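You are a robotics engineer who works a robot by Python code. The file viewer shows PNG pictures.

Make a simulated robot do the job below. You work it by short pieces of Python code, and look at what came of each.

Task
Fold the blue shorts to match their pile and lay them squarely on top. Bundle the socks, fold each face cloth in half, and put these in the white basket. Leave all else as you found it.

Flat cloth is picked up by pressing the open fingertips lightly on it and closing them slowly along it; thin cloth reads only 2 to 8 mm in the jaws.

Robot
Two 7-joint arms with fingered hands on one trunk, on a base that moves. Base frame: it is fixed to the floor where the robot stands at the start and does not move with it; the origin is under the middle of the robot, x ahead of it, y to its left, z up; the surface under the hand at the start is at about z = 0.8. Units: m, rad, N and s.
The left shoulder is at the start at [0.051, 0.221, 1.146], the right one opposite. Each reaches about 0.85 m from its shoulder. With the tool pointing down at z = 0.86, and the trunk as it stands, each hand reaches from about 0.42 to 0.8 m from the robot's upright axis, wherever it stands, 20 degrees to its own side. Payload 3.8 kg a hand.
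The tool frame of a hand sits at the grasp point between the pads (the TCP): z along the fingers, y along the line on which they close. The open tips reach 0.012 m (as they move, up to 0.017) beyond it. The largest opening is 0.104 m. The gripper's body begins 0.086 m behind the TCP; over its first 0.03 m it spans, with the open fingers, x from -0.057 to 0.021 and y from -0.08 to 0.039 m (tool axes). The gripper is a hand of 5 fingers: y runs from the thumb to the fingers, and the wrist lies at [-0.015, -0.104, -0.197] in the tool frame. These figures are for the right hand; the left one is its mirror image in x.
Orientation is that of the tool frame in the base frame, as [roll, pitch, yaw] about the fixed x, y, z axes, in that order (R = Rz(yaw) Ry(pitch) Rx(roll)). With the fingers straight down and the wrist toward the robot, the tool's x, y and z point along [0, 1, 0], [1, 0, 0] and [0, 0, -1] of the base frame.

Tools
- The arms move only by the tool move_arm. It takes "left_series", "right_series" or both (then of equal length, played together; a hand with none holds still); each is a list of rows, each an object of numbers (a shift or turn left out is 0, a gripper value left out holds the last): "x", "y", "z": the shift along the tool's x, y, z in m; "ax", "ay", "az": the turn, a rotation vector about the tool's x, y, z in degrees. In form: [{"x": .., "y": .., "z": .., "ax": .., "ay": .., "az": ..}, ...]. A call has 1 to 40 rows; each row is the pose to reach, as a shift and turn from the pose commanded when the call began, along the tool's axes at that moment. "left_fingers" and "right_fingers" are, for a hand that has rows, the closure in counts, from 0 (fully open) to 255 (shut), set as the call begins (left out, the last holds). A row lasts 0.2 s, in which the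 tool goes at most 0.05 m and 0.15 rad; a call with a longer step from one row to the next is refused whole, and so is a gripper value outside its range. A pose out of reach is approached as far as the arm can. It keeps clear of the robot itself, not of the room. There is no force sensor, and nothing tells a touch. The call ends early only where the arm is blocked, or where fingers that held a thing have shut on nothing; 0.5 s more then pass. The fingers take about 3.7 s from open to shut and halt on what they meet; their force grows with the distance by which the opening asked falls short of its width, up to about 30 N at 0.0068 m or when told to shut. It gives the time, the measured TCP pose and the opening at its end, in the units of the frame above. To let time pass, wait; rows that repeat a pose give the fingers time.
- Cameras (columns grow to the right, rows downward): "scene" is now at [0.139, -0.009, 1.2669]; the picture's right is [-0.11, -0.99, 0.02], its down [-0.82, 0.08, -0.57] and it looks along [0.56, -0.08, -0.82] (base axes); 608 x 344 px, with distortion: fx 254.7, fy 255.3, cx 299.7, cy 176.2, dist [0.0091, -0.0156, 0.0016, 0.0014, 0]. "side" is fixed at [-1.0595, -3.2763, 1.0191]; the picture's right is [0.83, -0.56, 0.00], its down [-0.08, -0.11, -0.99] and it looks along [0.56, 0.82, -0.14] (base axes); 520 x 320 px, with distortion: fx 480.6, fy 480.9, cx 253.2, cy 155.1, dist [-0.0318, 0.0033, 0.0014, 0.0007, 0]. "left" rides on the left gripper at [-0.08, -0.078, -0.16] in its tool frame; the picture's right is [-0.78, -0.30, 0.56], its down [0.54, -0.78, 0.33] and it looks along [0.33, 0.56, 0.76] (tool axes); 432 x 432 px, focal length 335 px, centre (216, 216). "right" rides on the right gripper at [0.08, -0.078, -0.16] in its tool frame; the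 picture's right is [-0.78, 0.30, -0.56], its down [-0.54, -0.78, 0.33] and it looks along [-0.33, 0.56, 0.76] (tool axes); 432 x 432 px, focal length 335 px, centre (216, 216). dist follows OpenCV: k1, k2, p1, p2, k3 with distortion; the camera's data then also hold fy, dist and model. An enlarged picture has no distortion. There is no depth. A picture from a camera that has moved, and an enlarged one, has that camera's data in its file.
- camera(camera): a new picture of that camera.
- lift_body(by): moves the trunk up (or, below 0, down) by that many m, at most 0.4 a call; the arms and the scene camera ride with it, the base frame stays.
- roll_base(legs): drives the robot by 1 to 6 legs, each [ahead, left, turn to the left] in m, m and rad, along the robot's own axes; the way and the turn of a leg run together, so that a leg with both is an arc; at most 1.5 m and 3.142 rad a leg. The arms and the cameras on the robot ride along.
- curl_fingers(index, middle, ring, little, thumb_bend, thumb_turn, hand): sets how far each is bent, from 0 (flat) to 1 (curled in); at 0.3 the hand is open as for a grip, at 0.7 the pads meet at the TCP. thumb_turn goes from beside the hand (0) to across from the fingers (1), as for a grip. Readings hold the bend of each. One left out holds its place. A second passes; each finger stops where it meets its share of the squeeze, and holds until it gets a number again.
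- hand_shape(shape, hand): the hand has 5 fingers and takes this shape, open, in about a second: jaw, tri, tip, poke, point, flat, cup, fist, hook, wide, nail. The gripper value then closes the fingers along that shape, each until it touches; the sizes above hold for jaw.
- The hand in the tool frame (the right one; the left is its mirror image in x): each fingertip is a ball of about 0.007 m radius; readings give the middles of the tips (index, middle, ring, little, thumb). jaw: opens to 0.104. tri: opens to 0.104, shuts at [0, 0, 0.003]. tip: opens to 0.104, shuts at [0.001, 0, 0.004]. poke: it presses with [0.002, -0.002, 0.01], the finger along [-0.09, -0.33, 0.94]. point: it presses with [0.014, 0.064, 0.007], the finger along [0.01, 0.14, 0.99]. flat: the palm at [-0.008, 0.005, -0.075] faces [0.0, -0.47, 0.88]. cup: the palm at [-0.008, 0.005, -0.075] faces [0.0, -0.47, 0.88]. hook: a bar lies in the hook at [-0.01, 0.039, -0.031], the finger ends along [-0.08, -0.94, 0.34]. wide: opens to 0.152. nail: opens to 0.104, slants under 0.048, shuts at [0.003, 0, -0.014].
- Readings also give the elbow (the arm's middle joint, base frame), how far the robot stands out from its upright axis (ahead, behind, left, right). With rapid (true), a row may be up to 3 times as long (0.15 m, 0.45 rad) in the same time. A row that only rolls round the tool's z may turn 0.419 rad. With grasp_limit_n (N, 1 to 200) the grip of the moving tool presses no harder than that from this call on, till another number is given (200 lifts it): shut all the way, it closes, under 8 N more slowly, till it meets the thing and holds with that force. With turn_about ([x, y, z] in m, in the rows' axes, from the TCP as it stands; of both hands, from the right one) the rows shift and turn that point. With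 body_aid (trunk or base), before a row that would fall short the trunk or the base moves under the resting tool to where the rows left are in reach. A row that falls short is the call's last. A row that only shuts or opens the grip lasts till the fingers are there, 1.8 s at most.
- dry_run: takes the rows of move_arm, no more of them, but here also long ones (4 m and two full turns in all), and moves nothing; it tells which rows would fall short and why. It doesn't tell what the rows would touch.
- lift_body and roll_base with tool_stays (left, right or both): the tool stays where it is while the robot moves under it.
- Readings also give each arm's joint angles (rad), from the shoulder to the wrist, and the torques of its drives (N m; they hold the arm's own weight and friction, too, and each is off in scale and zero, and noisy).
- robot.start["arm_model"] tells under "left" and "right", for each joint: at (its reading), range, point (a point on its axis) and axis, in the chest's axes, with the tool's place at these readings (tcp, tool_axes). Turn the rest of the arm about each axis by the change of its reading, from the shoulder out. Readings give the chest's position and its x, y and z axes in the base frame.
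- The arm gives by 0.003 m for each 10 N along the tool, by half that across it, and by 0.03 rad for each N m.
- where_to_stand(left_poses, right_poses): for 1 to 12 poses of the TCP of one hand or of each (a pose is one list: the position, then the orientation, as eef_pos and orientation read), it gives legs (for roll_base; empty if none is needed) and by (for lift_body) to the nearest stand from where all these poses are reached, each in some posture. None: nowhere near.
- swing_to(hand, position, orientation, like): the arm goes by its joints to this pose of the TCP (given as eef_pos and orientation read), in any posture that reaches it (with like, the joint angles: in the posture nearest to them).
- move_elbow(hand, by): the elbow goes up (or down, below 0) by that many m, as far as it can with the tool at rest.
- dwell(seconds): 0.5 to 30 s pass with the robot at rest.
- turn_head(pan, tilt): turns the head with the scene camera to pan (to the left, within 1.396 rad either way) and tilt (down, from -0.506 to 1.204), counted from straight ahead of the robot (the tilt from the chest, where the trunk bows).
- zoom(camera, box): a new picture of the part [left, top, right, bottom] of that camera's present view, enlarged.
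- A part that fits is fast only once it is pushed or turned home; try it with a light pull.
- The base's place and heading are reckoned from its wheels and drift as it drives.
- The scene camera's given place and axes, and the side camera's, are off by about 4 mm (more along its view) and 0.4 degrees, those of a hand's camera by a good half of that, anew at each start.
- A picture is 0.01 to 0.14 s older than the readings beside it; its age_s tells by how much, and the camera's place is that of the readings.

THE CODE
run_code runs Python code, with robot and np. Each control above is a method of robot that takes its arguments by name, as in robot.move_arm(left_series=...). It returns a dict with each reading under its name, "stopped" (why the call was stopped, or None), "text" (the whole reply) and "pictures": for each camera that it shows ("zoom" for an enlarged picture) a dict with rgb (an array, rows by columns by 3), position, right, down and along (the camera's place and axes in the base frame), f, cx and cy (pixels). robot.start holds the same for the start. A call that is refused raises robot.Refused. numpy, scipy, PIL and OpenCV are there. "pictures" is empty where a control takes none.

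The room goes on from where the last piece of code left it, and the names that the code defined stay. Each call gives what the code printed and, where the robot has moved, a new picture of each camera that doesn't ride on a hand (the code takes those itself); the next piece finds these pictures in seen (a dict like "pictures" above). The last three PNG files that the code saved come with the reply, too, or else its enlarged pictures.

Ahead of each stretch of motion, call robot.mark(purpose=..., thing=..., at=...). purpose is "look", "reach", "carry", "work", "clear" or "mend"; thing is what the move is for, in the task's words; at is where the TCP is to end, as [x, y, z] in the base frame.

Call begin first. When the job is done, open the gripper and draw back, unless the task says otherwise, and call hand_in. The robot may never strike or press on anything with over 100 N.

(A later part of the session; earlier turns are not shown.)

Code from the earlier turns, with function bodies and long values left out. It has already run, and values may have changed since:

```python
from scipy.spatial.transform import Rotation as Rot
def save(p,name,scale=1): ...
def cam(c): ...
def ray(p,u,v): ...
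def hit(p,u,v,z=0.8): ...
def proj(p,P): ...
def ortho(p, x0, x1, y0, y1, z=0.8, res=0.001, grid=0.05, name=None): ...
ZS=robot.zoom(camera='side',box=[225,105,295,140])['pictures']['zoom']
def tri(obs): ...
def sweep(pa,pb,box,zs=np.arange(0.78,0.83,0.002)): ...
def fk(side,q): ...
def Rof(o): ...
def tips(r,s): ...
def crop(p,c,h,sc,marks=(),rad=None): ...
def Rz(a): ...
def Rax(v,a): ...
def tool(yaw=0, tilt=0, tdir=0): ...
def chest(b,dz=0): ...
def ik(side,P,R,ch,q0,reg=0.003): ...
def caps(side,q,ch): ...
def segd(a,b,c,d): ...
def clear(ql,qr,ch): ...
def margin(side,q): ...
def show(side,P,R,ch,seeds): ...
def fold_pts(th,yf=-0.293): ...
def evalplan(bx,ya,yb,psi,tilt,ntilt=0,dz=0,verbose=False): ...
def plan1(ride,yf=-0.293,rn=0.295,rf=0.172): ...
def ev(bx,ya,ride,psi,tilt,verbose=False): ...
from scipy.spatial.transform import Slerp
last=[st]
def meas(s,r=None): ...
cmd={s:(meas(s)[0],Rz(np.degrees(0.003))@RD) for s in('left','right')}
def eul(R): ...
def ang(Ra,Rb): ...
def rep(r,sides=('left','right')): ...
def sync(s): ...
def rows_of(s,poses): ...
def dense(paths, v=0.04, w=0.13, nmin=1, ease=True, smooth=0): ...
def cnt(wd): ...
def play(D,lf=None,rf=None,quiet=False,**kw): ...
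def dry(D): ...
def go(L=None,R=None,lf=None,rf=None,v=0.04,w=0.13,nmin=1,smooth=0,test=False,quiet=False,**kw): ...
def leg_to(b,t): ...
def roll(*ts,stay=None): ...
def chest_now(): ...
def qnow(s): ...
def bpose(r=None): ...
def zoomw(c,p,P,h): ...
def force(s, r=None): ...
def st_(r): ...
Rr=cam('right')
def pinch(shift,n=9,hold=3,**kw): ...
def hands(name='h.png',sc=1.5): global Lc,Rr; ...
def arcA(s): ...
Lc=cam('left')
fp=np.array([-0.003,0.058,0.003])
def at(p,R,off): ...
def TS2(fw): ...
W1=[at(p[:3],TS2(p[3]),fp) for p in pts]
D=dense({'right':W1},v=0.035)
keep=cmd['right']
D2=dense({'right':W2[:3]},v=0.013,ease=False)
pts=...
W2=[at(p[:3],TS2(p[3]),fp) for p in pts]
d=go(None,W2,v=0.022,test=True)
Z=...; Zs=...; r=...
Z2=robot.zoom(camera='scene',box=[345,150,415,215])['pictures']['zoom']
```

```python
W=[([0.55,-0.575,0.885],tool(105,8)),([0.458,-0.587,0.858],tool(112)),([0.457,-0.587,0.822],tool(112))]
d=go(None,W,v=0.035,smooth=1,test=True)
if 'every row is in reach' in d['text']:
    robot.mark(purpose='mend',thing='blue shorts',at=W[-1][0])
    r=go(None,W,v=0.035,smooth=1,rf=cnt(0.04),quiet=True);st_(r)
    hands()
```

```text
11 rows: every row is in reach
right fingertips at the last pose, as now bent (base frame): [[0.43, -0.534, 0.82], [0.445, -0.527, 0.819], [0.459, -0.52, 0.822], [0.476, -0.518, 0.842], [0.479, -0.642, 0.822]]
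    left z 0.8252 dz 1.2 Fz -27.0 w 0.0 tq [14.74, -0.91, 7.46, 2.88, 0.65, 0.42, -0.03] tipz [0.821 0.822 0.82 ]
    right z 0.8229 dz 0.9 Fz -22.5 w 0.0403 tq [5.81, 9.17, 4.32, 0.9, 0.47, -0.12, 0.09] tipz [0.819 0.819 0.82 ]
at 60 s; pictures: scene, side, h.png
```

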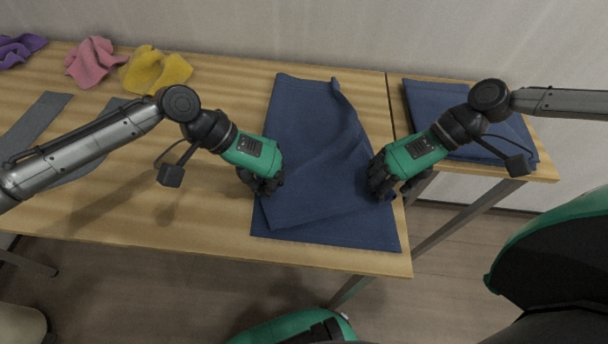

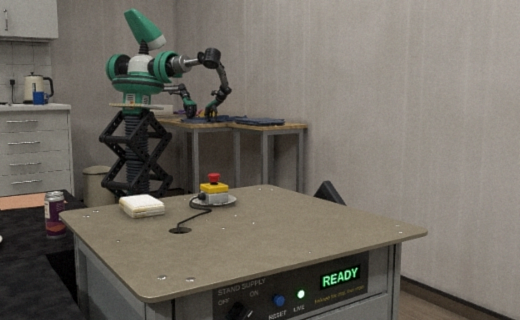

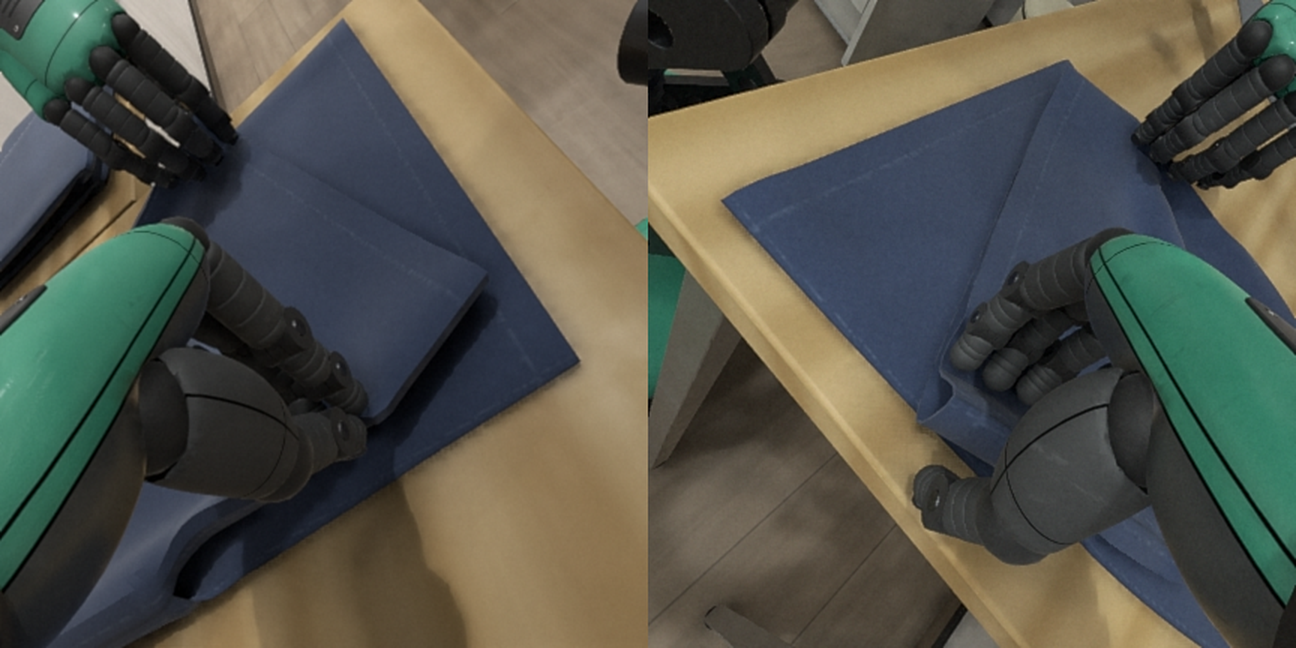

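```python
r=pinch({'right':[0,0,0.001]},n=7,hold=1)
W=[([0.41,-0.592,0.836],tool(104,8,90)),([0.352,-0.590,0.828],tool(94,15,90))]
robot.mark(purpose='mend',thing='blue shorts',at=W[-1][0])
r=go(None,W,v=0.015,smooth=1,quiet=True);st_(r)
hands()
Z=robot.zoom(camera='scene',box=[300,60,420,265])['pictures']['zoom'];save(Z,'z.png',2)
ortho(Z,0.28,0.88,-0.66,-0.22,z=0.81,res=0.0008,name='a.png');
```

```text
left z 0.8251 dz 1.1 Fz -27.0 w 0.0 tq [14.48, -0.83, 7.78, 2.83, 0.5, 0.34, -0.05] tipz [0.821 0.822 0.82 ]
    right z 0.8235 dz 0.5 Fz -21.3 w 0.0 tq [5.27, 9.03, 4.36, 0.31, 0.34, -0.09, 0.05] tipz [0.819 0.819 0.821]
    left z 0.8252 dz 1.2 Fz -26.3 w 0.0 tq [14.42, -0.3, 7.48, 2.84, 0.44, 0.46, -0.12] tipz [0.822 0.822 0.82 ]
    right z 0.8288 dz 0.8 Fz -9.2 w 0.0 tq [-0.44, 5.63, 2.79, 1.61, 0.29, -0.49, 0.12] tipz [0.825 0.825 0.824]
at 66 s; pictures: scene, side, h.png, z.png, a.png
```

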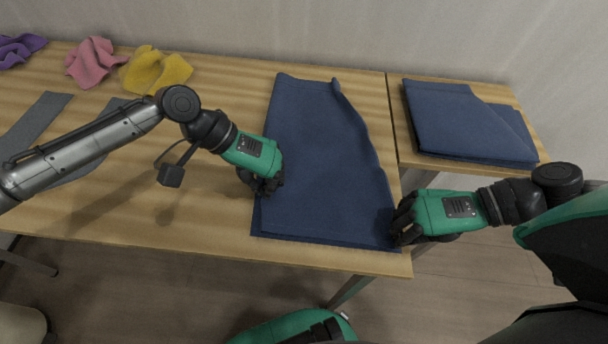

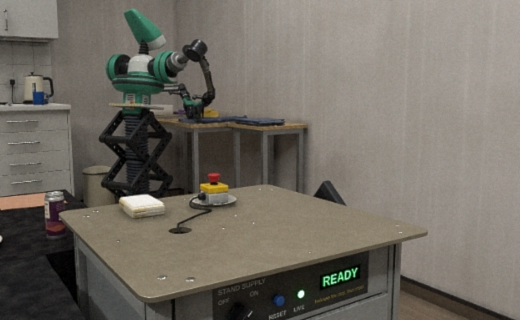

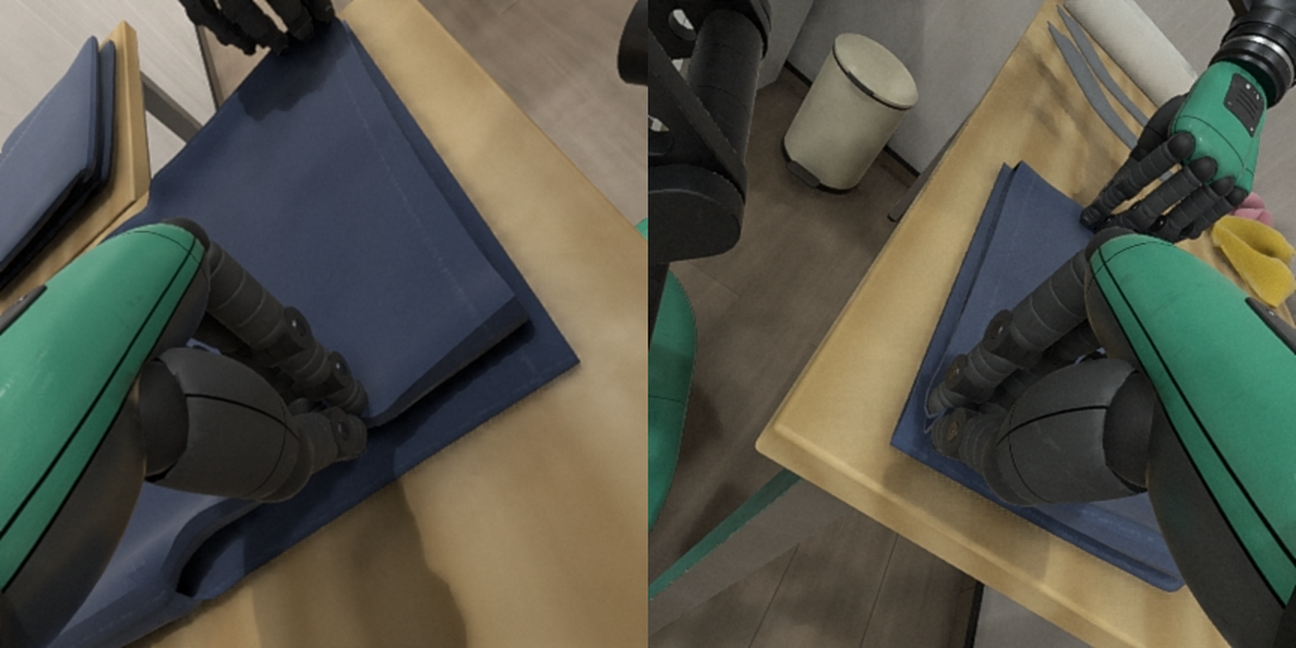

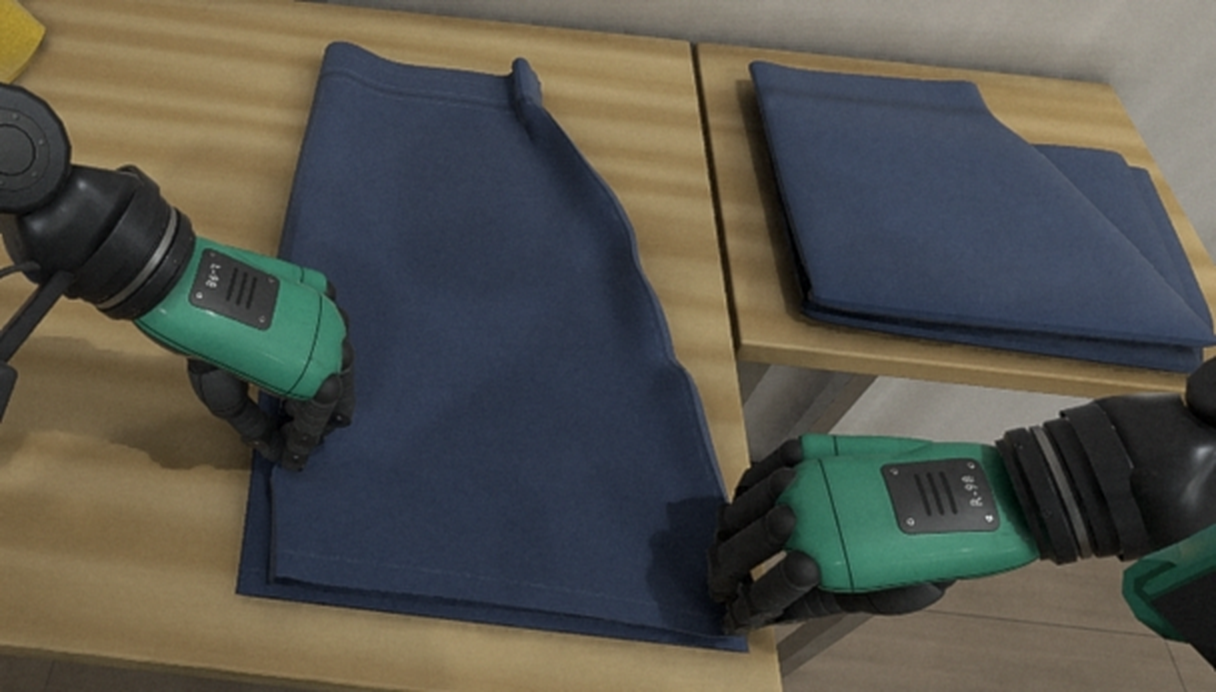

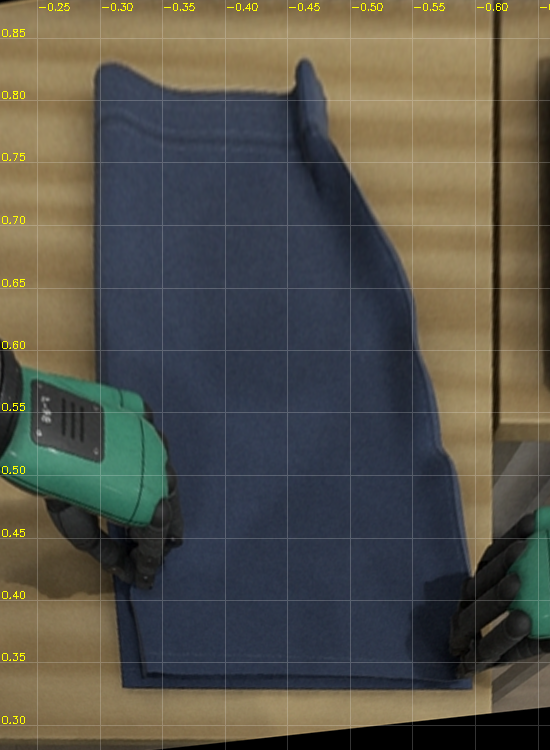

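```python
def release(sh,wd=0.03,up=0.05,n=5,after=None,**kw):
    D={}
    for s,d in sh.items():
        P,R=cmd[s];d=np.array(d,float);e=np.array((after or {}).get(s,[0,0,0]),float)
        D[s]=[(P+d*(i+1)/n,R) for i in range(n)]+[(P+d+(e+[0,0,up])*t,R) for t in (0.12,0.35,0.7,1.0)]
    return play(D,lf=cnt(wd) if 'left' in D else None,rf=cnt(wd) if 'right' in D else None,**kw)
robot.mark(purpose='clear',thing='blue shorts',at=[0.421,-0.32,0.885])
r=release({'left':[0,0.014,0],'right':[0,-0.014,0.004]},up=0.06,after={'left':[0.03,0.04,0],'right':[0.05,0.0,0]})
robot.mark(purpose='reach',thing='blue shorts',at=[0.565,-0.305,0.87])
roll((0.045,-0.44,0))
r=robot.turn_head(pan=-0.15,tilt=0.8);last[0]=r
S=cam('scene');ortho(S,0.28,0.92,-1.08,-0.2,z=0.81,res=0.0008,name='a.png');
```

```text
t 68.3 stopped None base [ 0.036 -0.437  0.444] chest z 1.1507
  L [ 0.451 -0.279  0.885] err mm [-0.4  1.2  0.7] rot 0.009 w 0.03 q [ 1.35  0.46 -1.3   1.54  1.84 -1.29 -1.05] elb [ 0.176 -0.009  1.056]
  R [ 0.402 -0.603  0.892] err mm [0.4 1.5 0.5] rot 0.002 w 0.0314 q [ 1.17  2.18 -1.54  2.35  2.6  -0.82 -1.72] elb [ 0.177 -0.898  1.22 ]
t 70.1 stopped None base [ 0.044 -0.44  -0.008] chest z 1.1505
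  L [ 0.486 -0.478  0.885] err mm [0.3 1.4 1.3] rot 0.010 w 0.03 q [ 1.35  0.46 -1.3   1.54  1.84 -1.29 -1.05] elb [ 0.357 -0.116  1.056]
  R [ 0.301 -0.748  0.893] err mm [0.6 1.5 1. ] rot 0.002 w 0.0314 q [ 1.17  2.18 -1.54  2.35  2.61 -0.82 -1.72] elb [-0.03  -0.917  1.22 ]
at 71 s; pictures: scene, side, a.png
```

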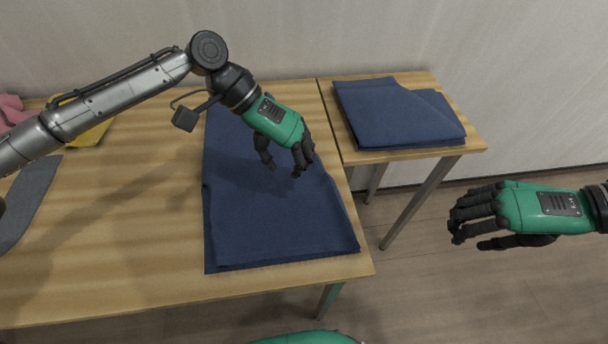

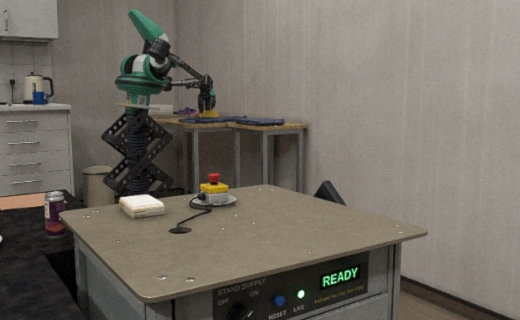

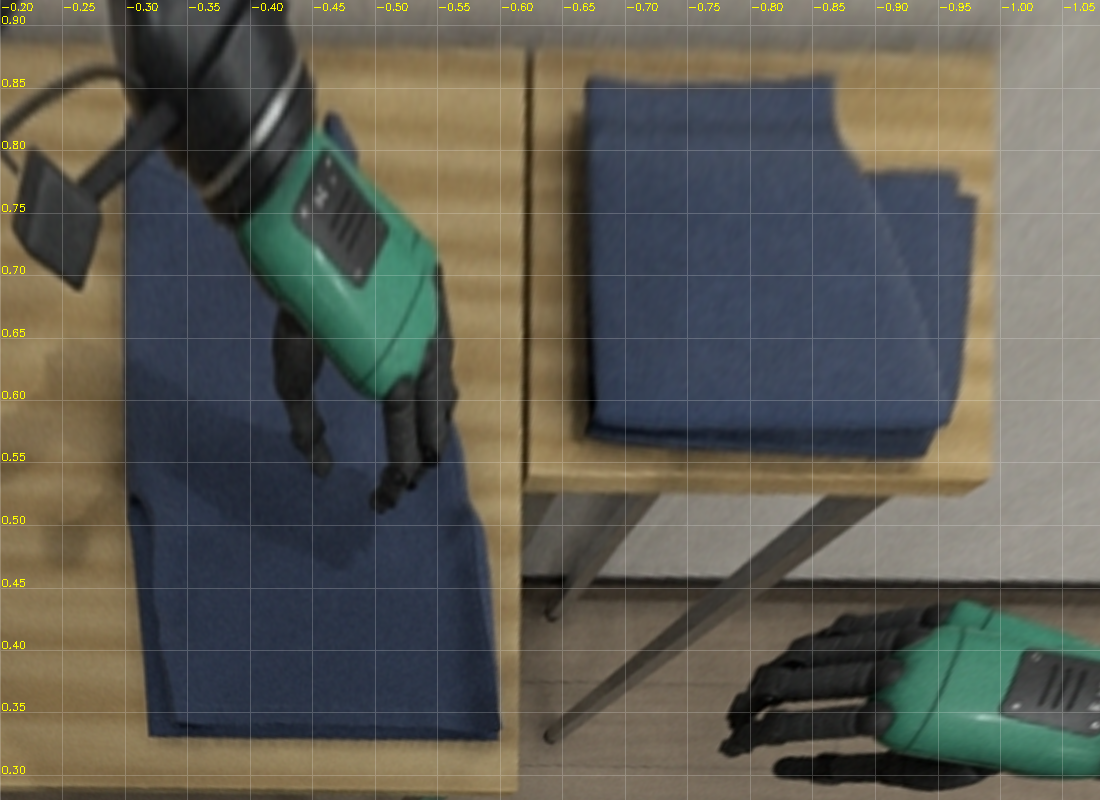

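```python
Zp=robot.zoom(camera='scene',box=[320,62,480,160])['pictures']['zoom'];save(Zp,'z.png',2)
ortho(Zp,0.5,0.9,-1.0,-0.6,z=0.838,res=0.0005,name='a.png');
# heights in the side view: pile top against table top at the near right corner
for uv in ((137,268),(492,303),(470,368),(540,391),(885,272),(900,303),(890,352),(640,251)):
    d=ray(ZS,uv[0]/2,uv[1]/2);o=ZS['position'];print(uv,[ (o+d*(y-o[1])/d[1]).round(3) for y in (-0.67,-0.86,-0.93,-1.0)])
```

```text
(137, 268) [array([ 0.573, -0.67 ,  0.83 ]), array([ 0.454, -0.86 ,  0.844]), array([ 0.41 , -0.93 ,  0.849]), array([ 0.367, -1.   ,  0.854])]
(492, 303) [array([ 0.759, -0.67 ,  0.808]), array([ 0.627, -0.86 ,  0.823]), array([ 0.578, -0.93 ,  0.829]), array([ 0.529, -1.   ,  0.835])]
(470, 368) [array([ 0.748, -0.67 ,  0.779]), array([ 0.616, -0.86 ,  0.797]), array([ 0.567, -0.93 ,  0.803]), array([ 0.519, -1.   ,  0.81 ])]
(540, 391) [array([ 0.786, -0.67 ,  0.767]), array([ 0.651, -0.86 ,  0.786]), array([ 0.602, -0.93 ,  0.793]), array([ 0.552, -1.   ,  0.799])]
(885, 272) [array([ 0.981, -0.67 ,  0.814]), array([ 0.832, -0.86 ,  0.829]), array([ 0.777, -0.93 ,  0.834]), array([ 0.723, -1.   ,  0.84 ])]
(900, 303) [array([ 0.99 , -0.67 ,  0.799]), array([ 0.84 , -0.86 ,  0.815]), array([ 0.785, -0.93 ,  0.821]), array([ 0.73 , -1.   ,  0.827])]
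(890, 352) [array([ 0.984, -0.67 ,  0.777]), array([ 0.835, -0.86 ,  0.794]), array([ 0.78 , -0.93 ,  0.801]), array([ 0.725, -1.   ,  0.807])]
(640, 251) [array([ 0.841, -0.67 ,  0.828]), array([ 0.702, -0.86 ,  0.842]), array([ 0.651, -0.93 ,  0.847]), array([ 0.6  , -1.   ,  0.852])]
at 71 s; pictures: z.png, a.png
```

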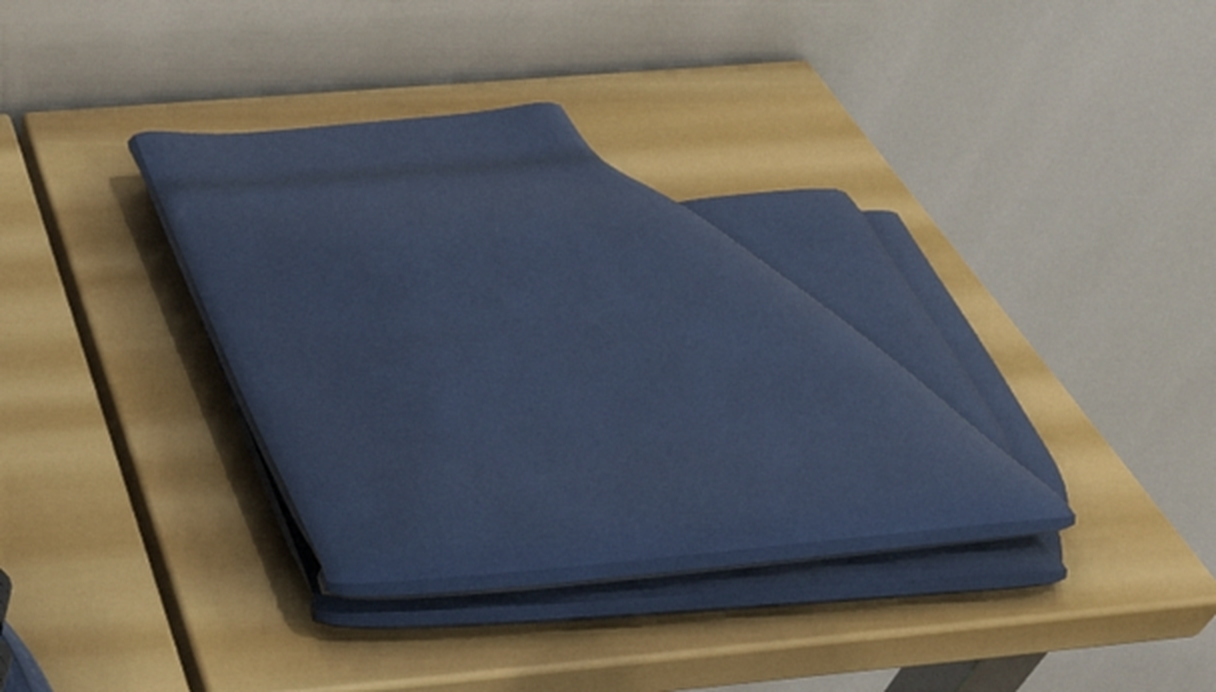

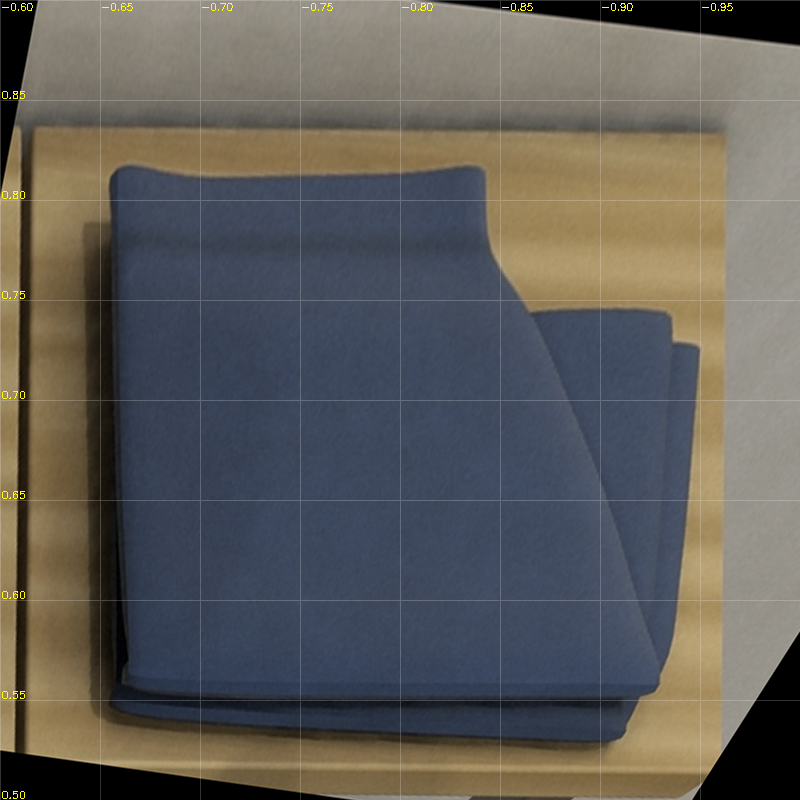

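```python
def TLn(l,f=0,yaw=-90): return Rax([0,-1,0],f)@tool(yaw,l,yaw)
def TRn(l,f=0,yaw=90): return Rax([0,-1,0],f)@tool(yaw,l,yaw)
Lw=[([0.53,-0.38,0.885],TLn(3,0,-100)),([0.567,-0.310,0.85],TLn(5))]
Rw=[([0.45,-0.63,0.89],TRn(9,0,80)),([0.567,-0.553,0.855],TRn(5,0,95))]
d=go(Lw,Rw,smooth=1,test=True)
if 'every row is in reach' in d['text']:
    robot.mark(purpose='reach',thing='blue shorts',at=Lw[-1][0])
    go(Lw,Rw,smooth=1,lf=cnt(0.04),rf=cnt(0.052))
    hands();S=cam('scene')
    a=ortho(Lc,0.46,0.68,-0.42,-0.22,z=0.806,res=0.0004,grid=0.02);b_=ortho(Rr,0.46,0.68,-0.66,-0.46,z=0.808,res=0.0004,grid=0.02)
    save(np.hstack([a,b_]),'a.png')
```

```text
10 rows: every row is in reach
left fingertips at the last pose, as now bent (base frame): [[0.56, -0.331, 0.849], [0.577, -0.331, 0.849], [0.594, -0.331, 0.853], [0.609, -0.331, 0.866], [0.566, -0.286, 0.846]]
right fingertips at the last pose, as now bent (base frame): [[0.56, -0.53, 0.854], [0.577, -0.529, 0.854], [0.594, -0.528, 0.859], [0.608, -0.525, 0.871], [0.57, -0.575, 0.852]]
t 73.8 stopped None base [ 0.044 -0.44  -0.007] chest z 1.1514
  L [ 0.566 -0.308  0.851] err mm [-1.5  1.8  0.8] rot 0.011 w 0.038 q [ 1.23  0.83 -1.19  1.48  1.89 -1.17 -1.1 ] elb [ 0.296 -0.024  1.054]
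  R [ 0.567 -0.552  0.856] err mm [0.4 1.3 1.2] rot 0.002 w 0.0505 q [ 1.26  0.73 -1.2   1.42  1.89 -1.23 -1.16] elb [ 0.309 -0.837  1.053]
at 74 s; pictures: scene, side, h.png, a.png
```

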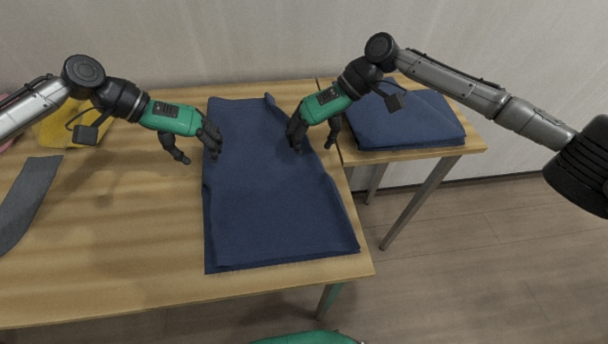

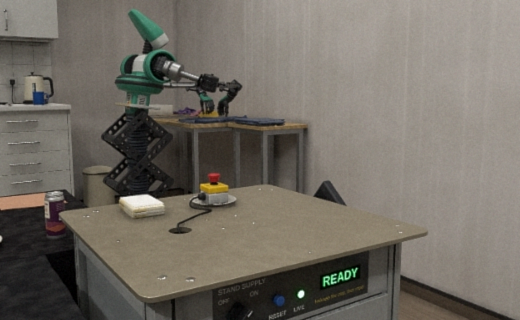

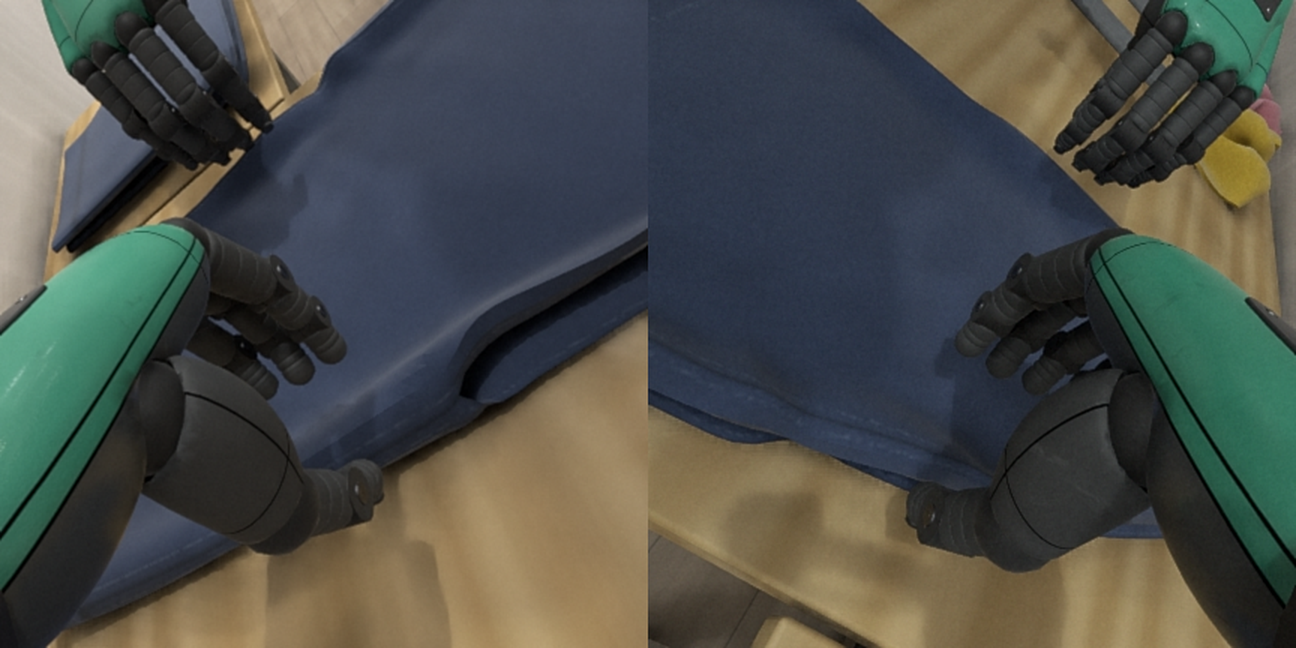

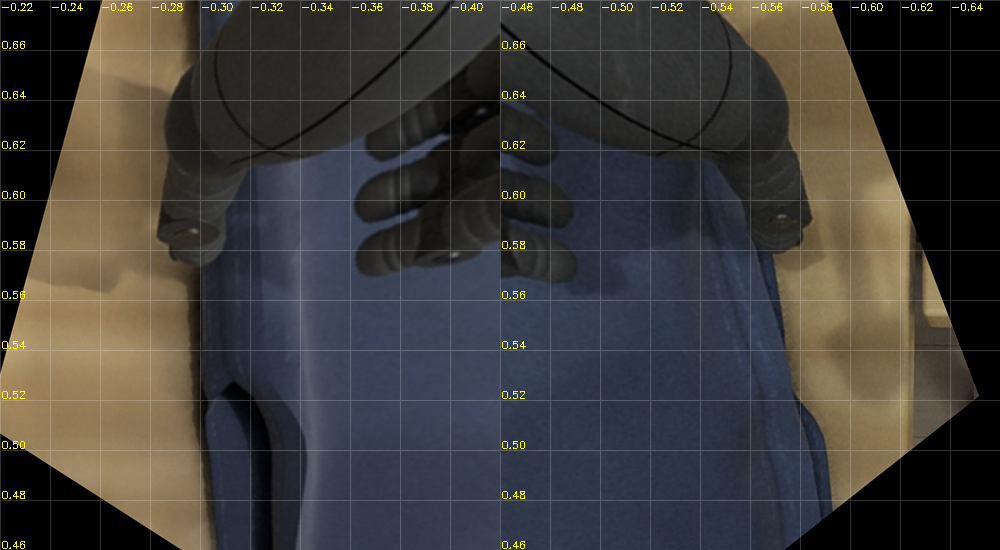

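```python
st_(last[0])
Lw=[([0.567,-0.3165,0.83],TLn(6)),([0.567,-0.3165,0.808],TLn(6))]
Rw=[([0.567,-0.5505,0.835],TRn(6,0,96)),([0.567,-0.5495,0.813],TRn(6,0,96))]
robot.mark(purpose='reach',thing='blue shorts',at=Lw[-1][0])
r=go(Lw,Rw,v=0.01,quiet=True);st_(r);hands()
```

```text
left z 0.8508 dz 0.8 Fz -26.2 w 0.038 tq [15.67, 2.11, 7.59, 2.82, 0.56, 0.52, 0.04] tipz [0.849 0.849 0.845]
    right z 0.8562 dz 1.2 Fz -22.4 w 0.0505 tq [14.4, 2.61, 5.13, 3.37, 0.56, 0.2, 0.11] tipz [0.855 0.855 0.85 ]
    left z 0.8115 dz 3.5 Fz -19.6 w 0.038 tq [12.05, 1.49, 5.49, 1.97, 0.27, 0.26, -0.08] tipz [0.81  0.81  0.805]
    right z 0.8191 dz 6.1 Fz -16.1 w 0.0508 tq [11.26, 2.04, 2.7, 2.11, 0.07, 0.0, -0.01] tipz [0.818 0.818 0.813]
at 75 s; pictures: scene, side, h.png
```

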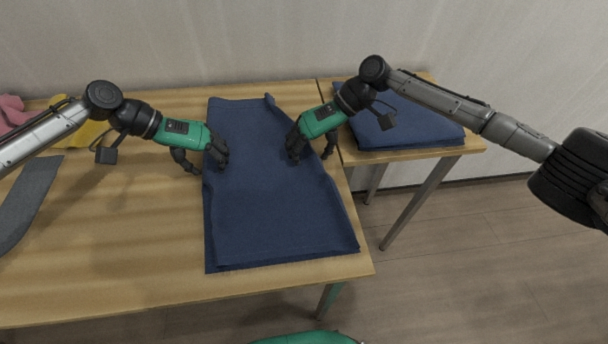

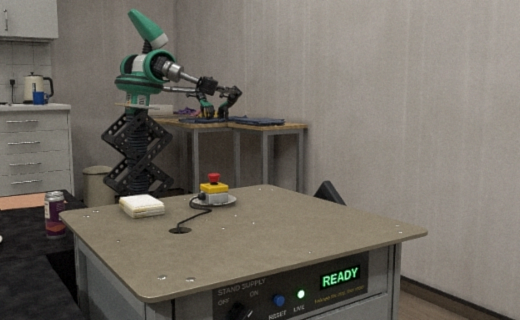

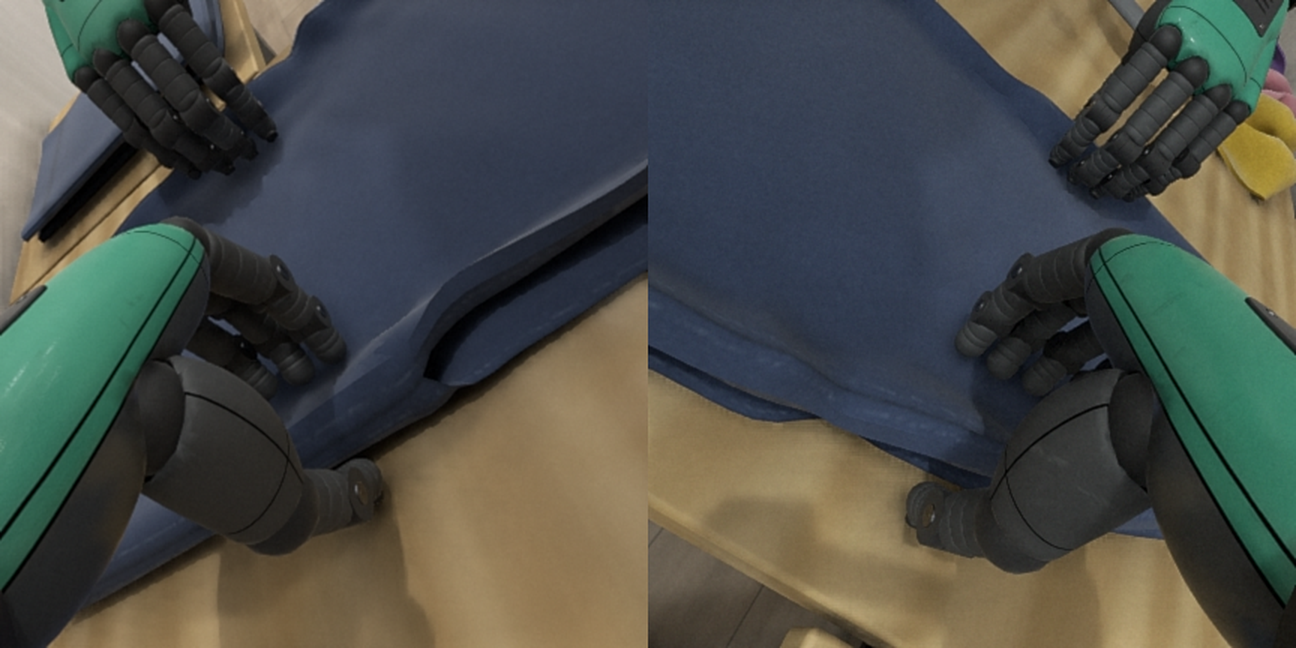

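```python
def scoop(spec,hold=3,wend=0.006,**kw):
    # spec: side -> (w0, R_end, dz): the fingers' pads stay put while the thumb sweeps in
    n=max(int(np.ceil((v[0]-wend)/0.0056)) for v in spec.values());D={}
    for s,(w0,R1,dz) in spec.items():
        P,R=cmd[s];pf=P+R@[0,w0/2+0.0075,0.004];m=max(1,(w0-wend)/0.0056);sl=Slerp([0,1],Rot.from_matrix([R,R1]));D[s]=[]
        for i in range(n+hold):
            t=min(1,(i+1)/m);w=w0+(wend-w0)*t;Ri=sl(t*t).as_matrix()
            D[s].append((pf+[0,0,dz*t]-Ri@[0,w/2+0.0075,0.004],Ri))
    r=play(D,lf=255 if 'left' in D else None,rf=255 if 'right' in D else None,quiet=True,**kw);st_(r);return r
robot.mark(purpose='work',thing='blue shorts',at=[0.567,-0.333,0.808])
r=scoop({'left':(0.038,TLn(12),0),'right':(0.0505,TRn(14,0,96),0)})
print(r['left_fingertips'],r['right_fingertips']);hands()
Z=robot.zoom(camera='scene',box=[170,80,390,280])['pictures']['zoom'];save(Z,'z.png',2)
```

```text
left z 0.8132 dz 4.7 Fz -18.2 w 0.0 tq [12.55, 3.58, 4.82, 1.1, -0.47, 0.35, -0.13] tipz [0.81  0.809 0.807]
    right z 0.8188 dz 5.0 Fz -16.2 w 0.0026 tq [11.27, 2.08, 3.23, 2.52, 0.16, 0.19, -0.09] tipz [0.816 0.817 0.814]
[[-0.0063, 0.0025, 0.0035], [0.0121, 0.0032, 0.0046], [0.0279, 0.0, -0.0001], [0.0427, 0.0021, -0.0125], [0.0031, -0.013, 0.0033]] [[0.0056, -0.0035, 0.0022], [-0.0109, -0.0051, 0.0003], [-0.027, -0.0012, -0.0003], [-0.0421, 0.0014, -0.0129], [0.0021, -0.018, 0.0007]]
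at 78 s; pictures: scene, side, h.png, z.png
```

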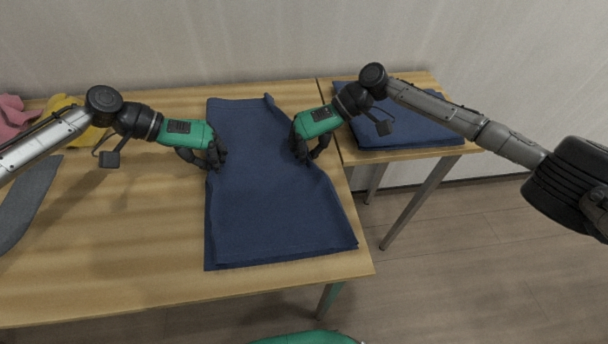

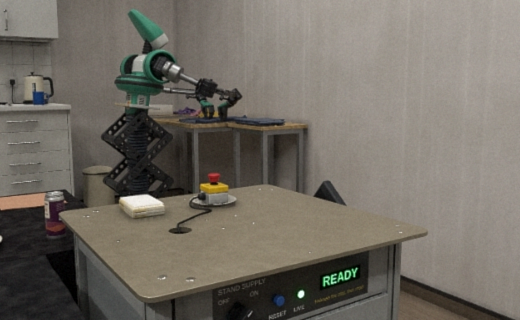

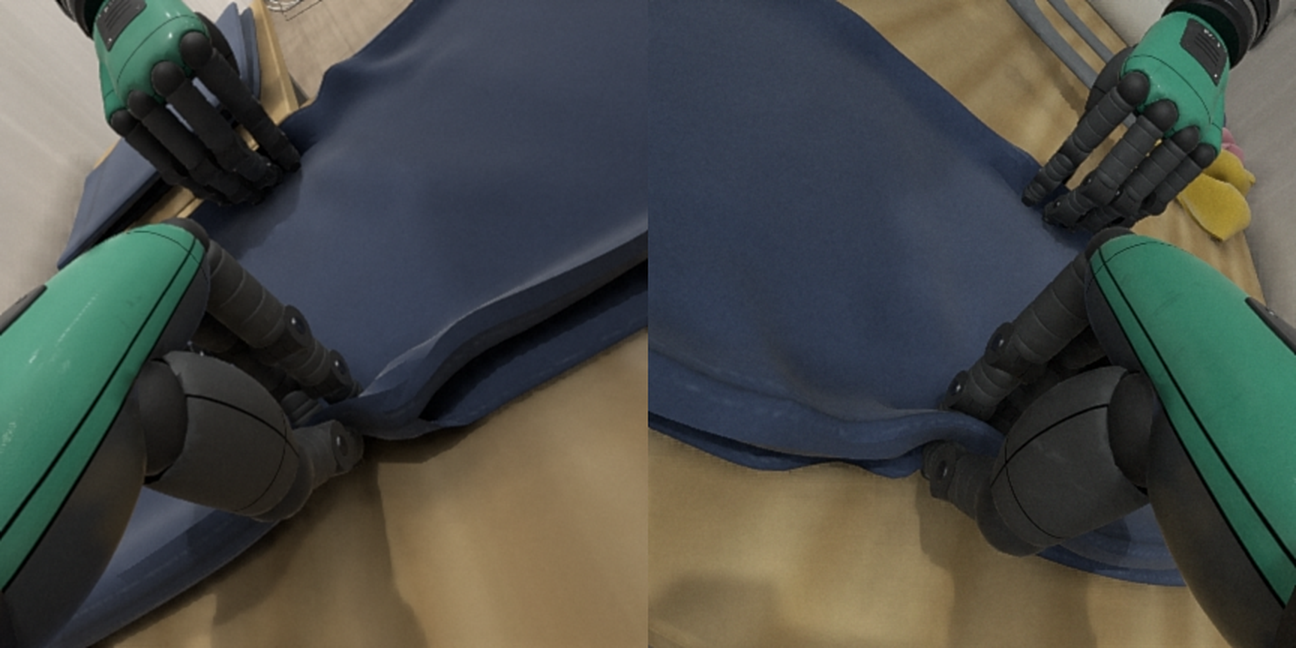

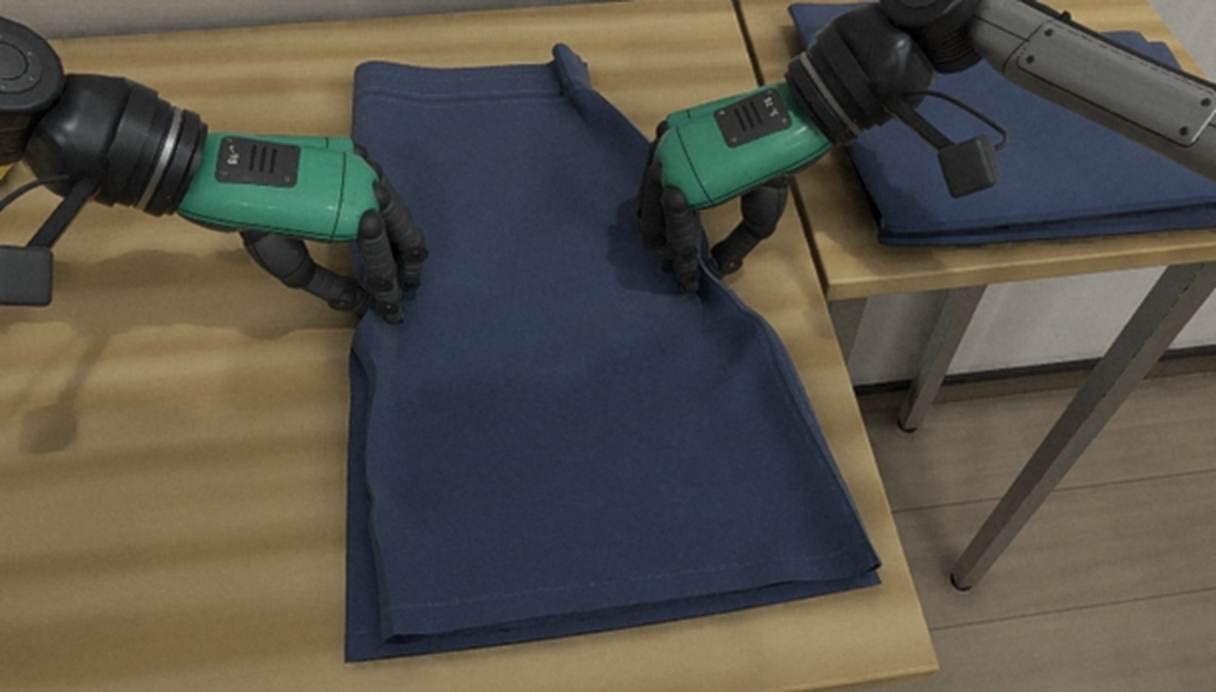

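```python
Pl,Rl=cmd['left'];Pr,Rq=cmd['right'];print(Pl,Pr)
robot.mark(purpose='carry',thing='blue shorts',at=(Pl+[0,0,0.05]).tolist())
r=go([(Pl+[0,0,0.05],Rl)],[(Pr+[0,0,0.05],Rq)],v=0.012);hands()
print(r['left_fingertips'],r['right_fingertips'])
Zs=robot.zoom(camera='side',box=[170,95,250,138])['pictures']['zoom'];save(Zs,'s.png',2)
Zr=robot.zoom(camera='right',box=[100,200,290,390])['pictures']['zoom'];save(Zr,'r.png',1.7)
```

```text
[ 0.567 -0.332  0.809] [ 0.565 -0.528  0.814]
t 80.0 stopped None base [ 0.045 -0.44  -0.007] chest z 1.1508
  L [ 0.566 -0.33   0.859] err mm [-0.9  2.   0.7] rot 0.009 w 0.0 q [ 1.18  0.82 -1.14  1.48  1.97 -1.13 -1.15] elb [ 0.293 -0.026  1.044]
  R [ 0.566 -0.526  0.865] err mm [1.7 1.4 0.9] rot 0.006 w 0.0 q [ 1.2   0.7  -1.13  1.39  2.   -1.21 -1.24] elb [ 0.308 -0.832  1.039]
[[-0.0063, 0.0041, 0.0038], [0.0118, 0.005, 0.0041], [0.0279, 0.0, -0.0001], [0.0427, 0.0021, -0.0125], [0.0036, -0.0121, 0.0034]] [[0.0055, -0.0023, 0.0019], [-0.01, -0.0041, 0.0022], [-0.027, -0.0012, -0.0003], [-0.0421, 0.0014, -0.0129], [0.0017, -0.0152, 0.0006]]
at 80 s; pictures: scene, side, h.png, s.png, r.png
```

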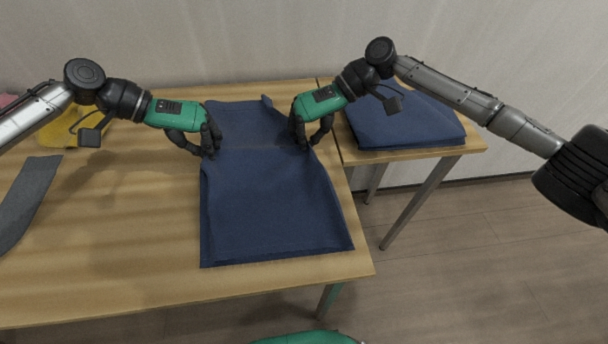

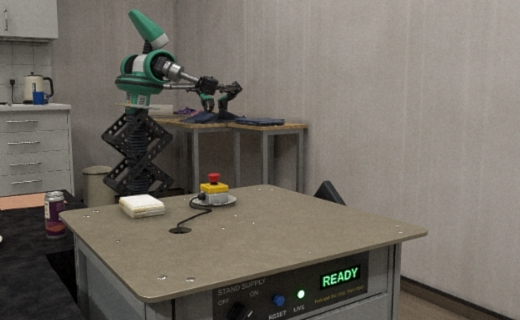

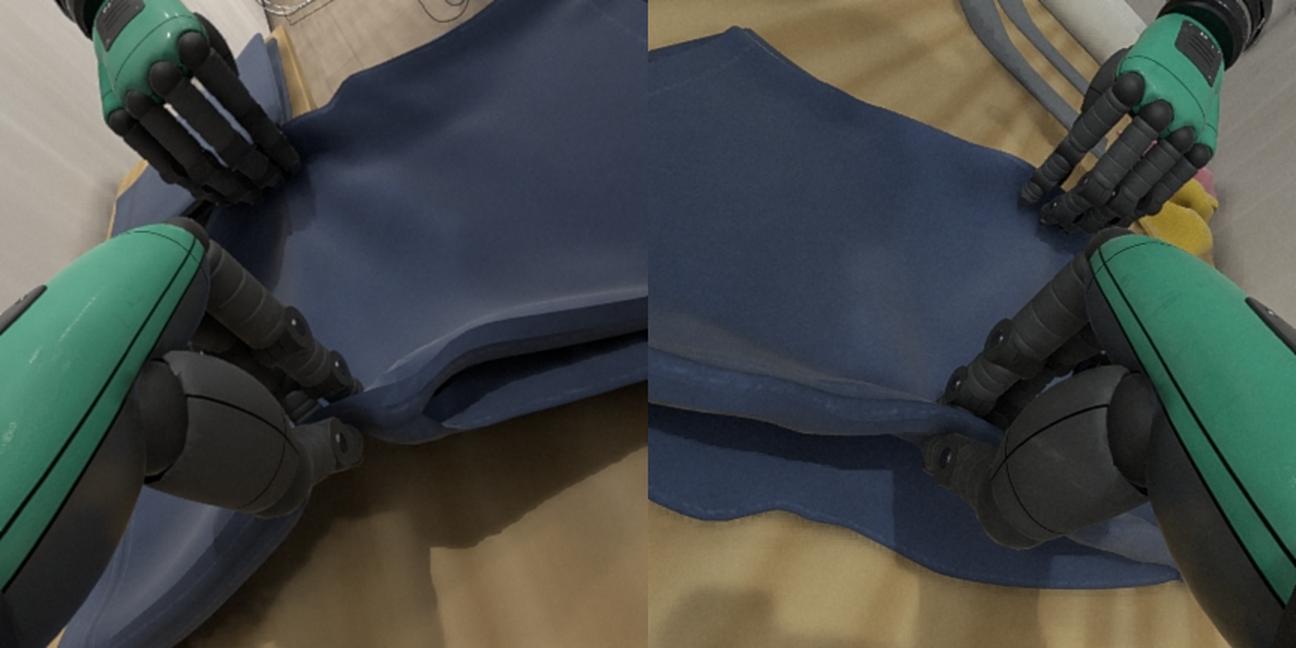

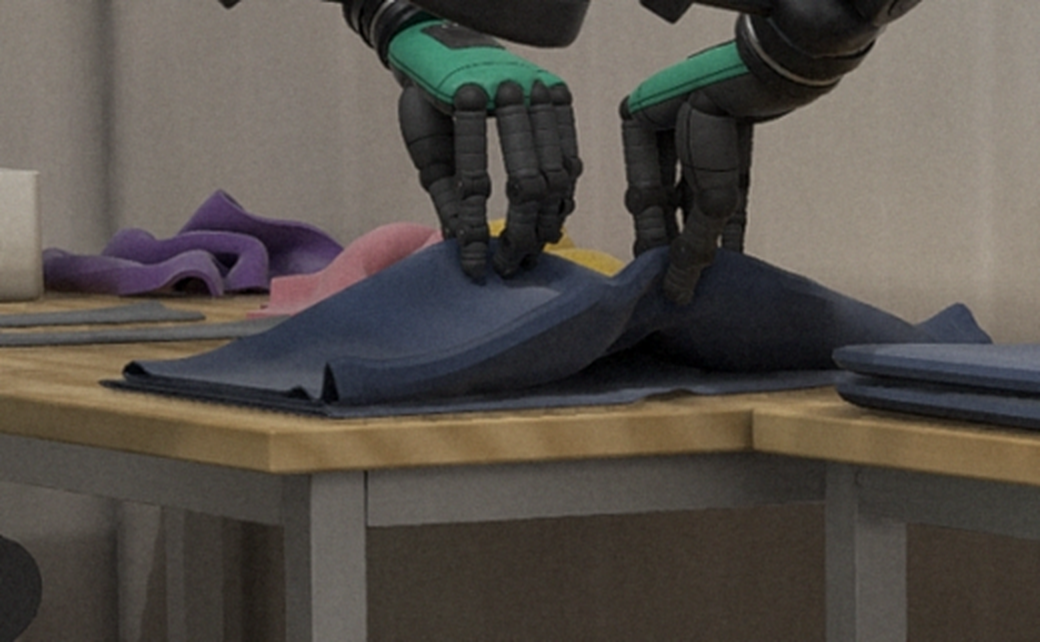

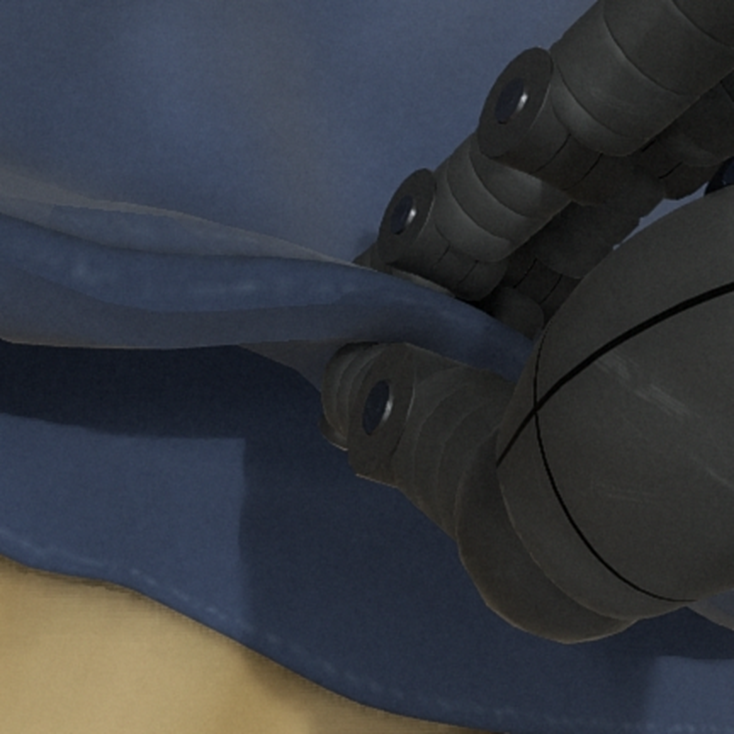

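```python
robot.mark(purpose='mend',thing='blue shorts',at=[0.565,-0.522,0.828])
r=go([(Pl+[0,0,0.008],Rl)],[([0.565,-0.522,0.828],Rq)],v=0.015,quiet=True)
P,R=cmd['right']
D={'right':[(P+[0,0.002*i,0],R) for i in (1,2,3,4)]+[(P+[0,0.008,0.008],R),(P+[0,0.006,0.025],R)]}
keep=cmd['right'];cmd['right']=D['right'][-1]
D2=dense({'right':[([0.563,-0.535,0.875],tool(60,5,90)),([0.565,-0.562,0.868],tool(10))]},v=0.03,ease=False);cmd['right']=keep
D['right']+=D2['right']
d=dry(D)
if 'every row is in reach' in d['text']:
    r=play(D,rf=cnt(0.055));hands()
    Z=robot.zoom(camera='scene',box=[170,80,390,280])['pictures']['zoom'];save(Z,'z.png',2)
    ortho(Rr,0.46,0.70,-0.66,-0.42,z=0.808,res=0.0004,grid=0.02,name='a.png')
```

```text
18 rows: every row is in reach
right fingertips at the last pose, as now bent (base frame): [[0.564, -0.555, 0.867], [0.563, -0.572, 0.868], [0.569, -0.588, 0.87], [0.575, -0.602, 0.882], [0.552, -0.563, 0.869]]
t 85.4 stopped None base [ 0.045 -0.44  -0.007] chest z 1.1499
  R [ 0.566 -0.561  0.87 ] err mm [1.3 1.1 1.7] rot 0.008 w 0.0554 q [ 1.31  0.88 -1.35  2.01  0.76 -1.21  1.01] elb [ 0.286 -0.87   1.068]
at 85 s; pictures: scene, side, h.png, z.png, a.png
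```

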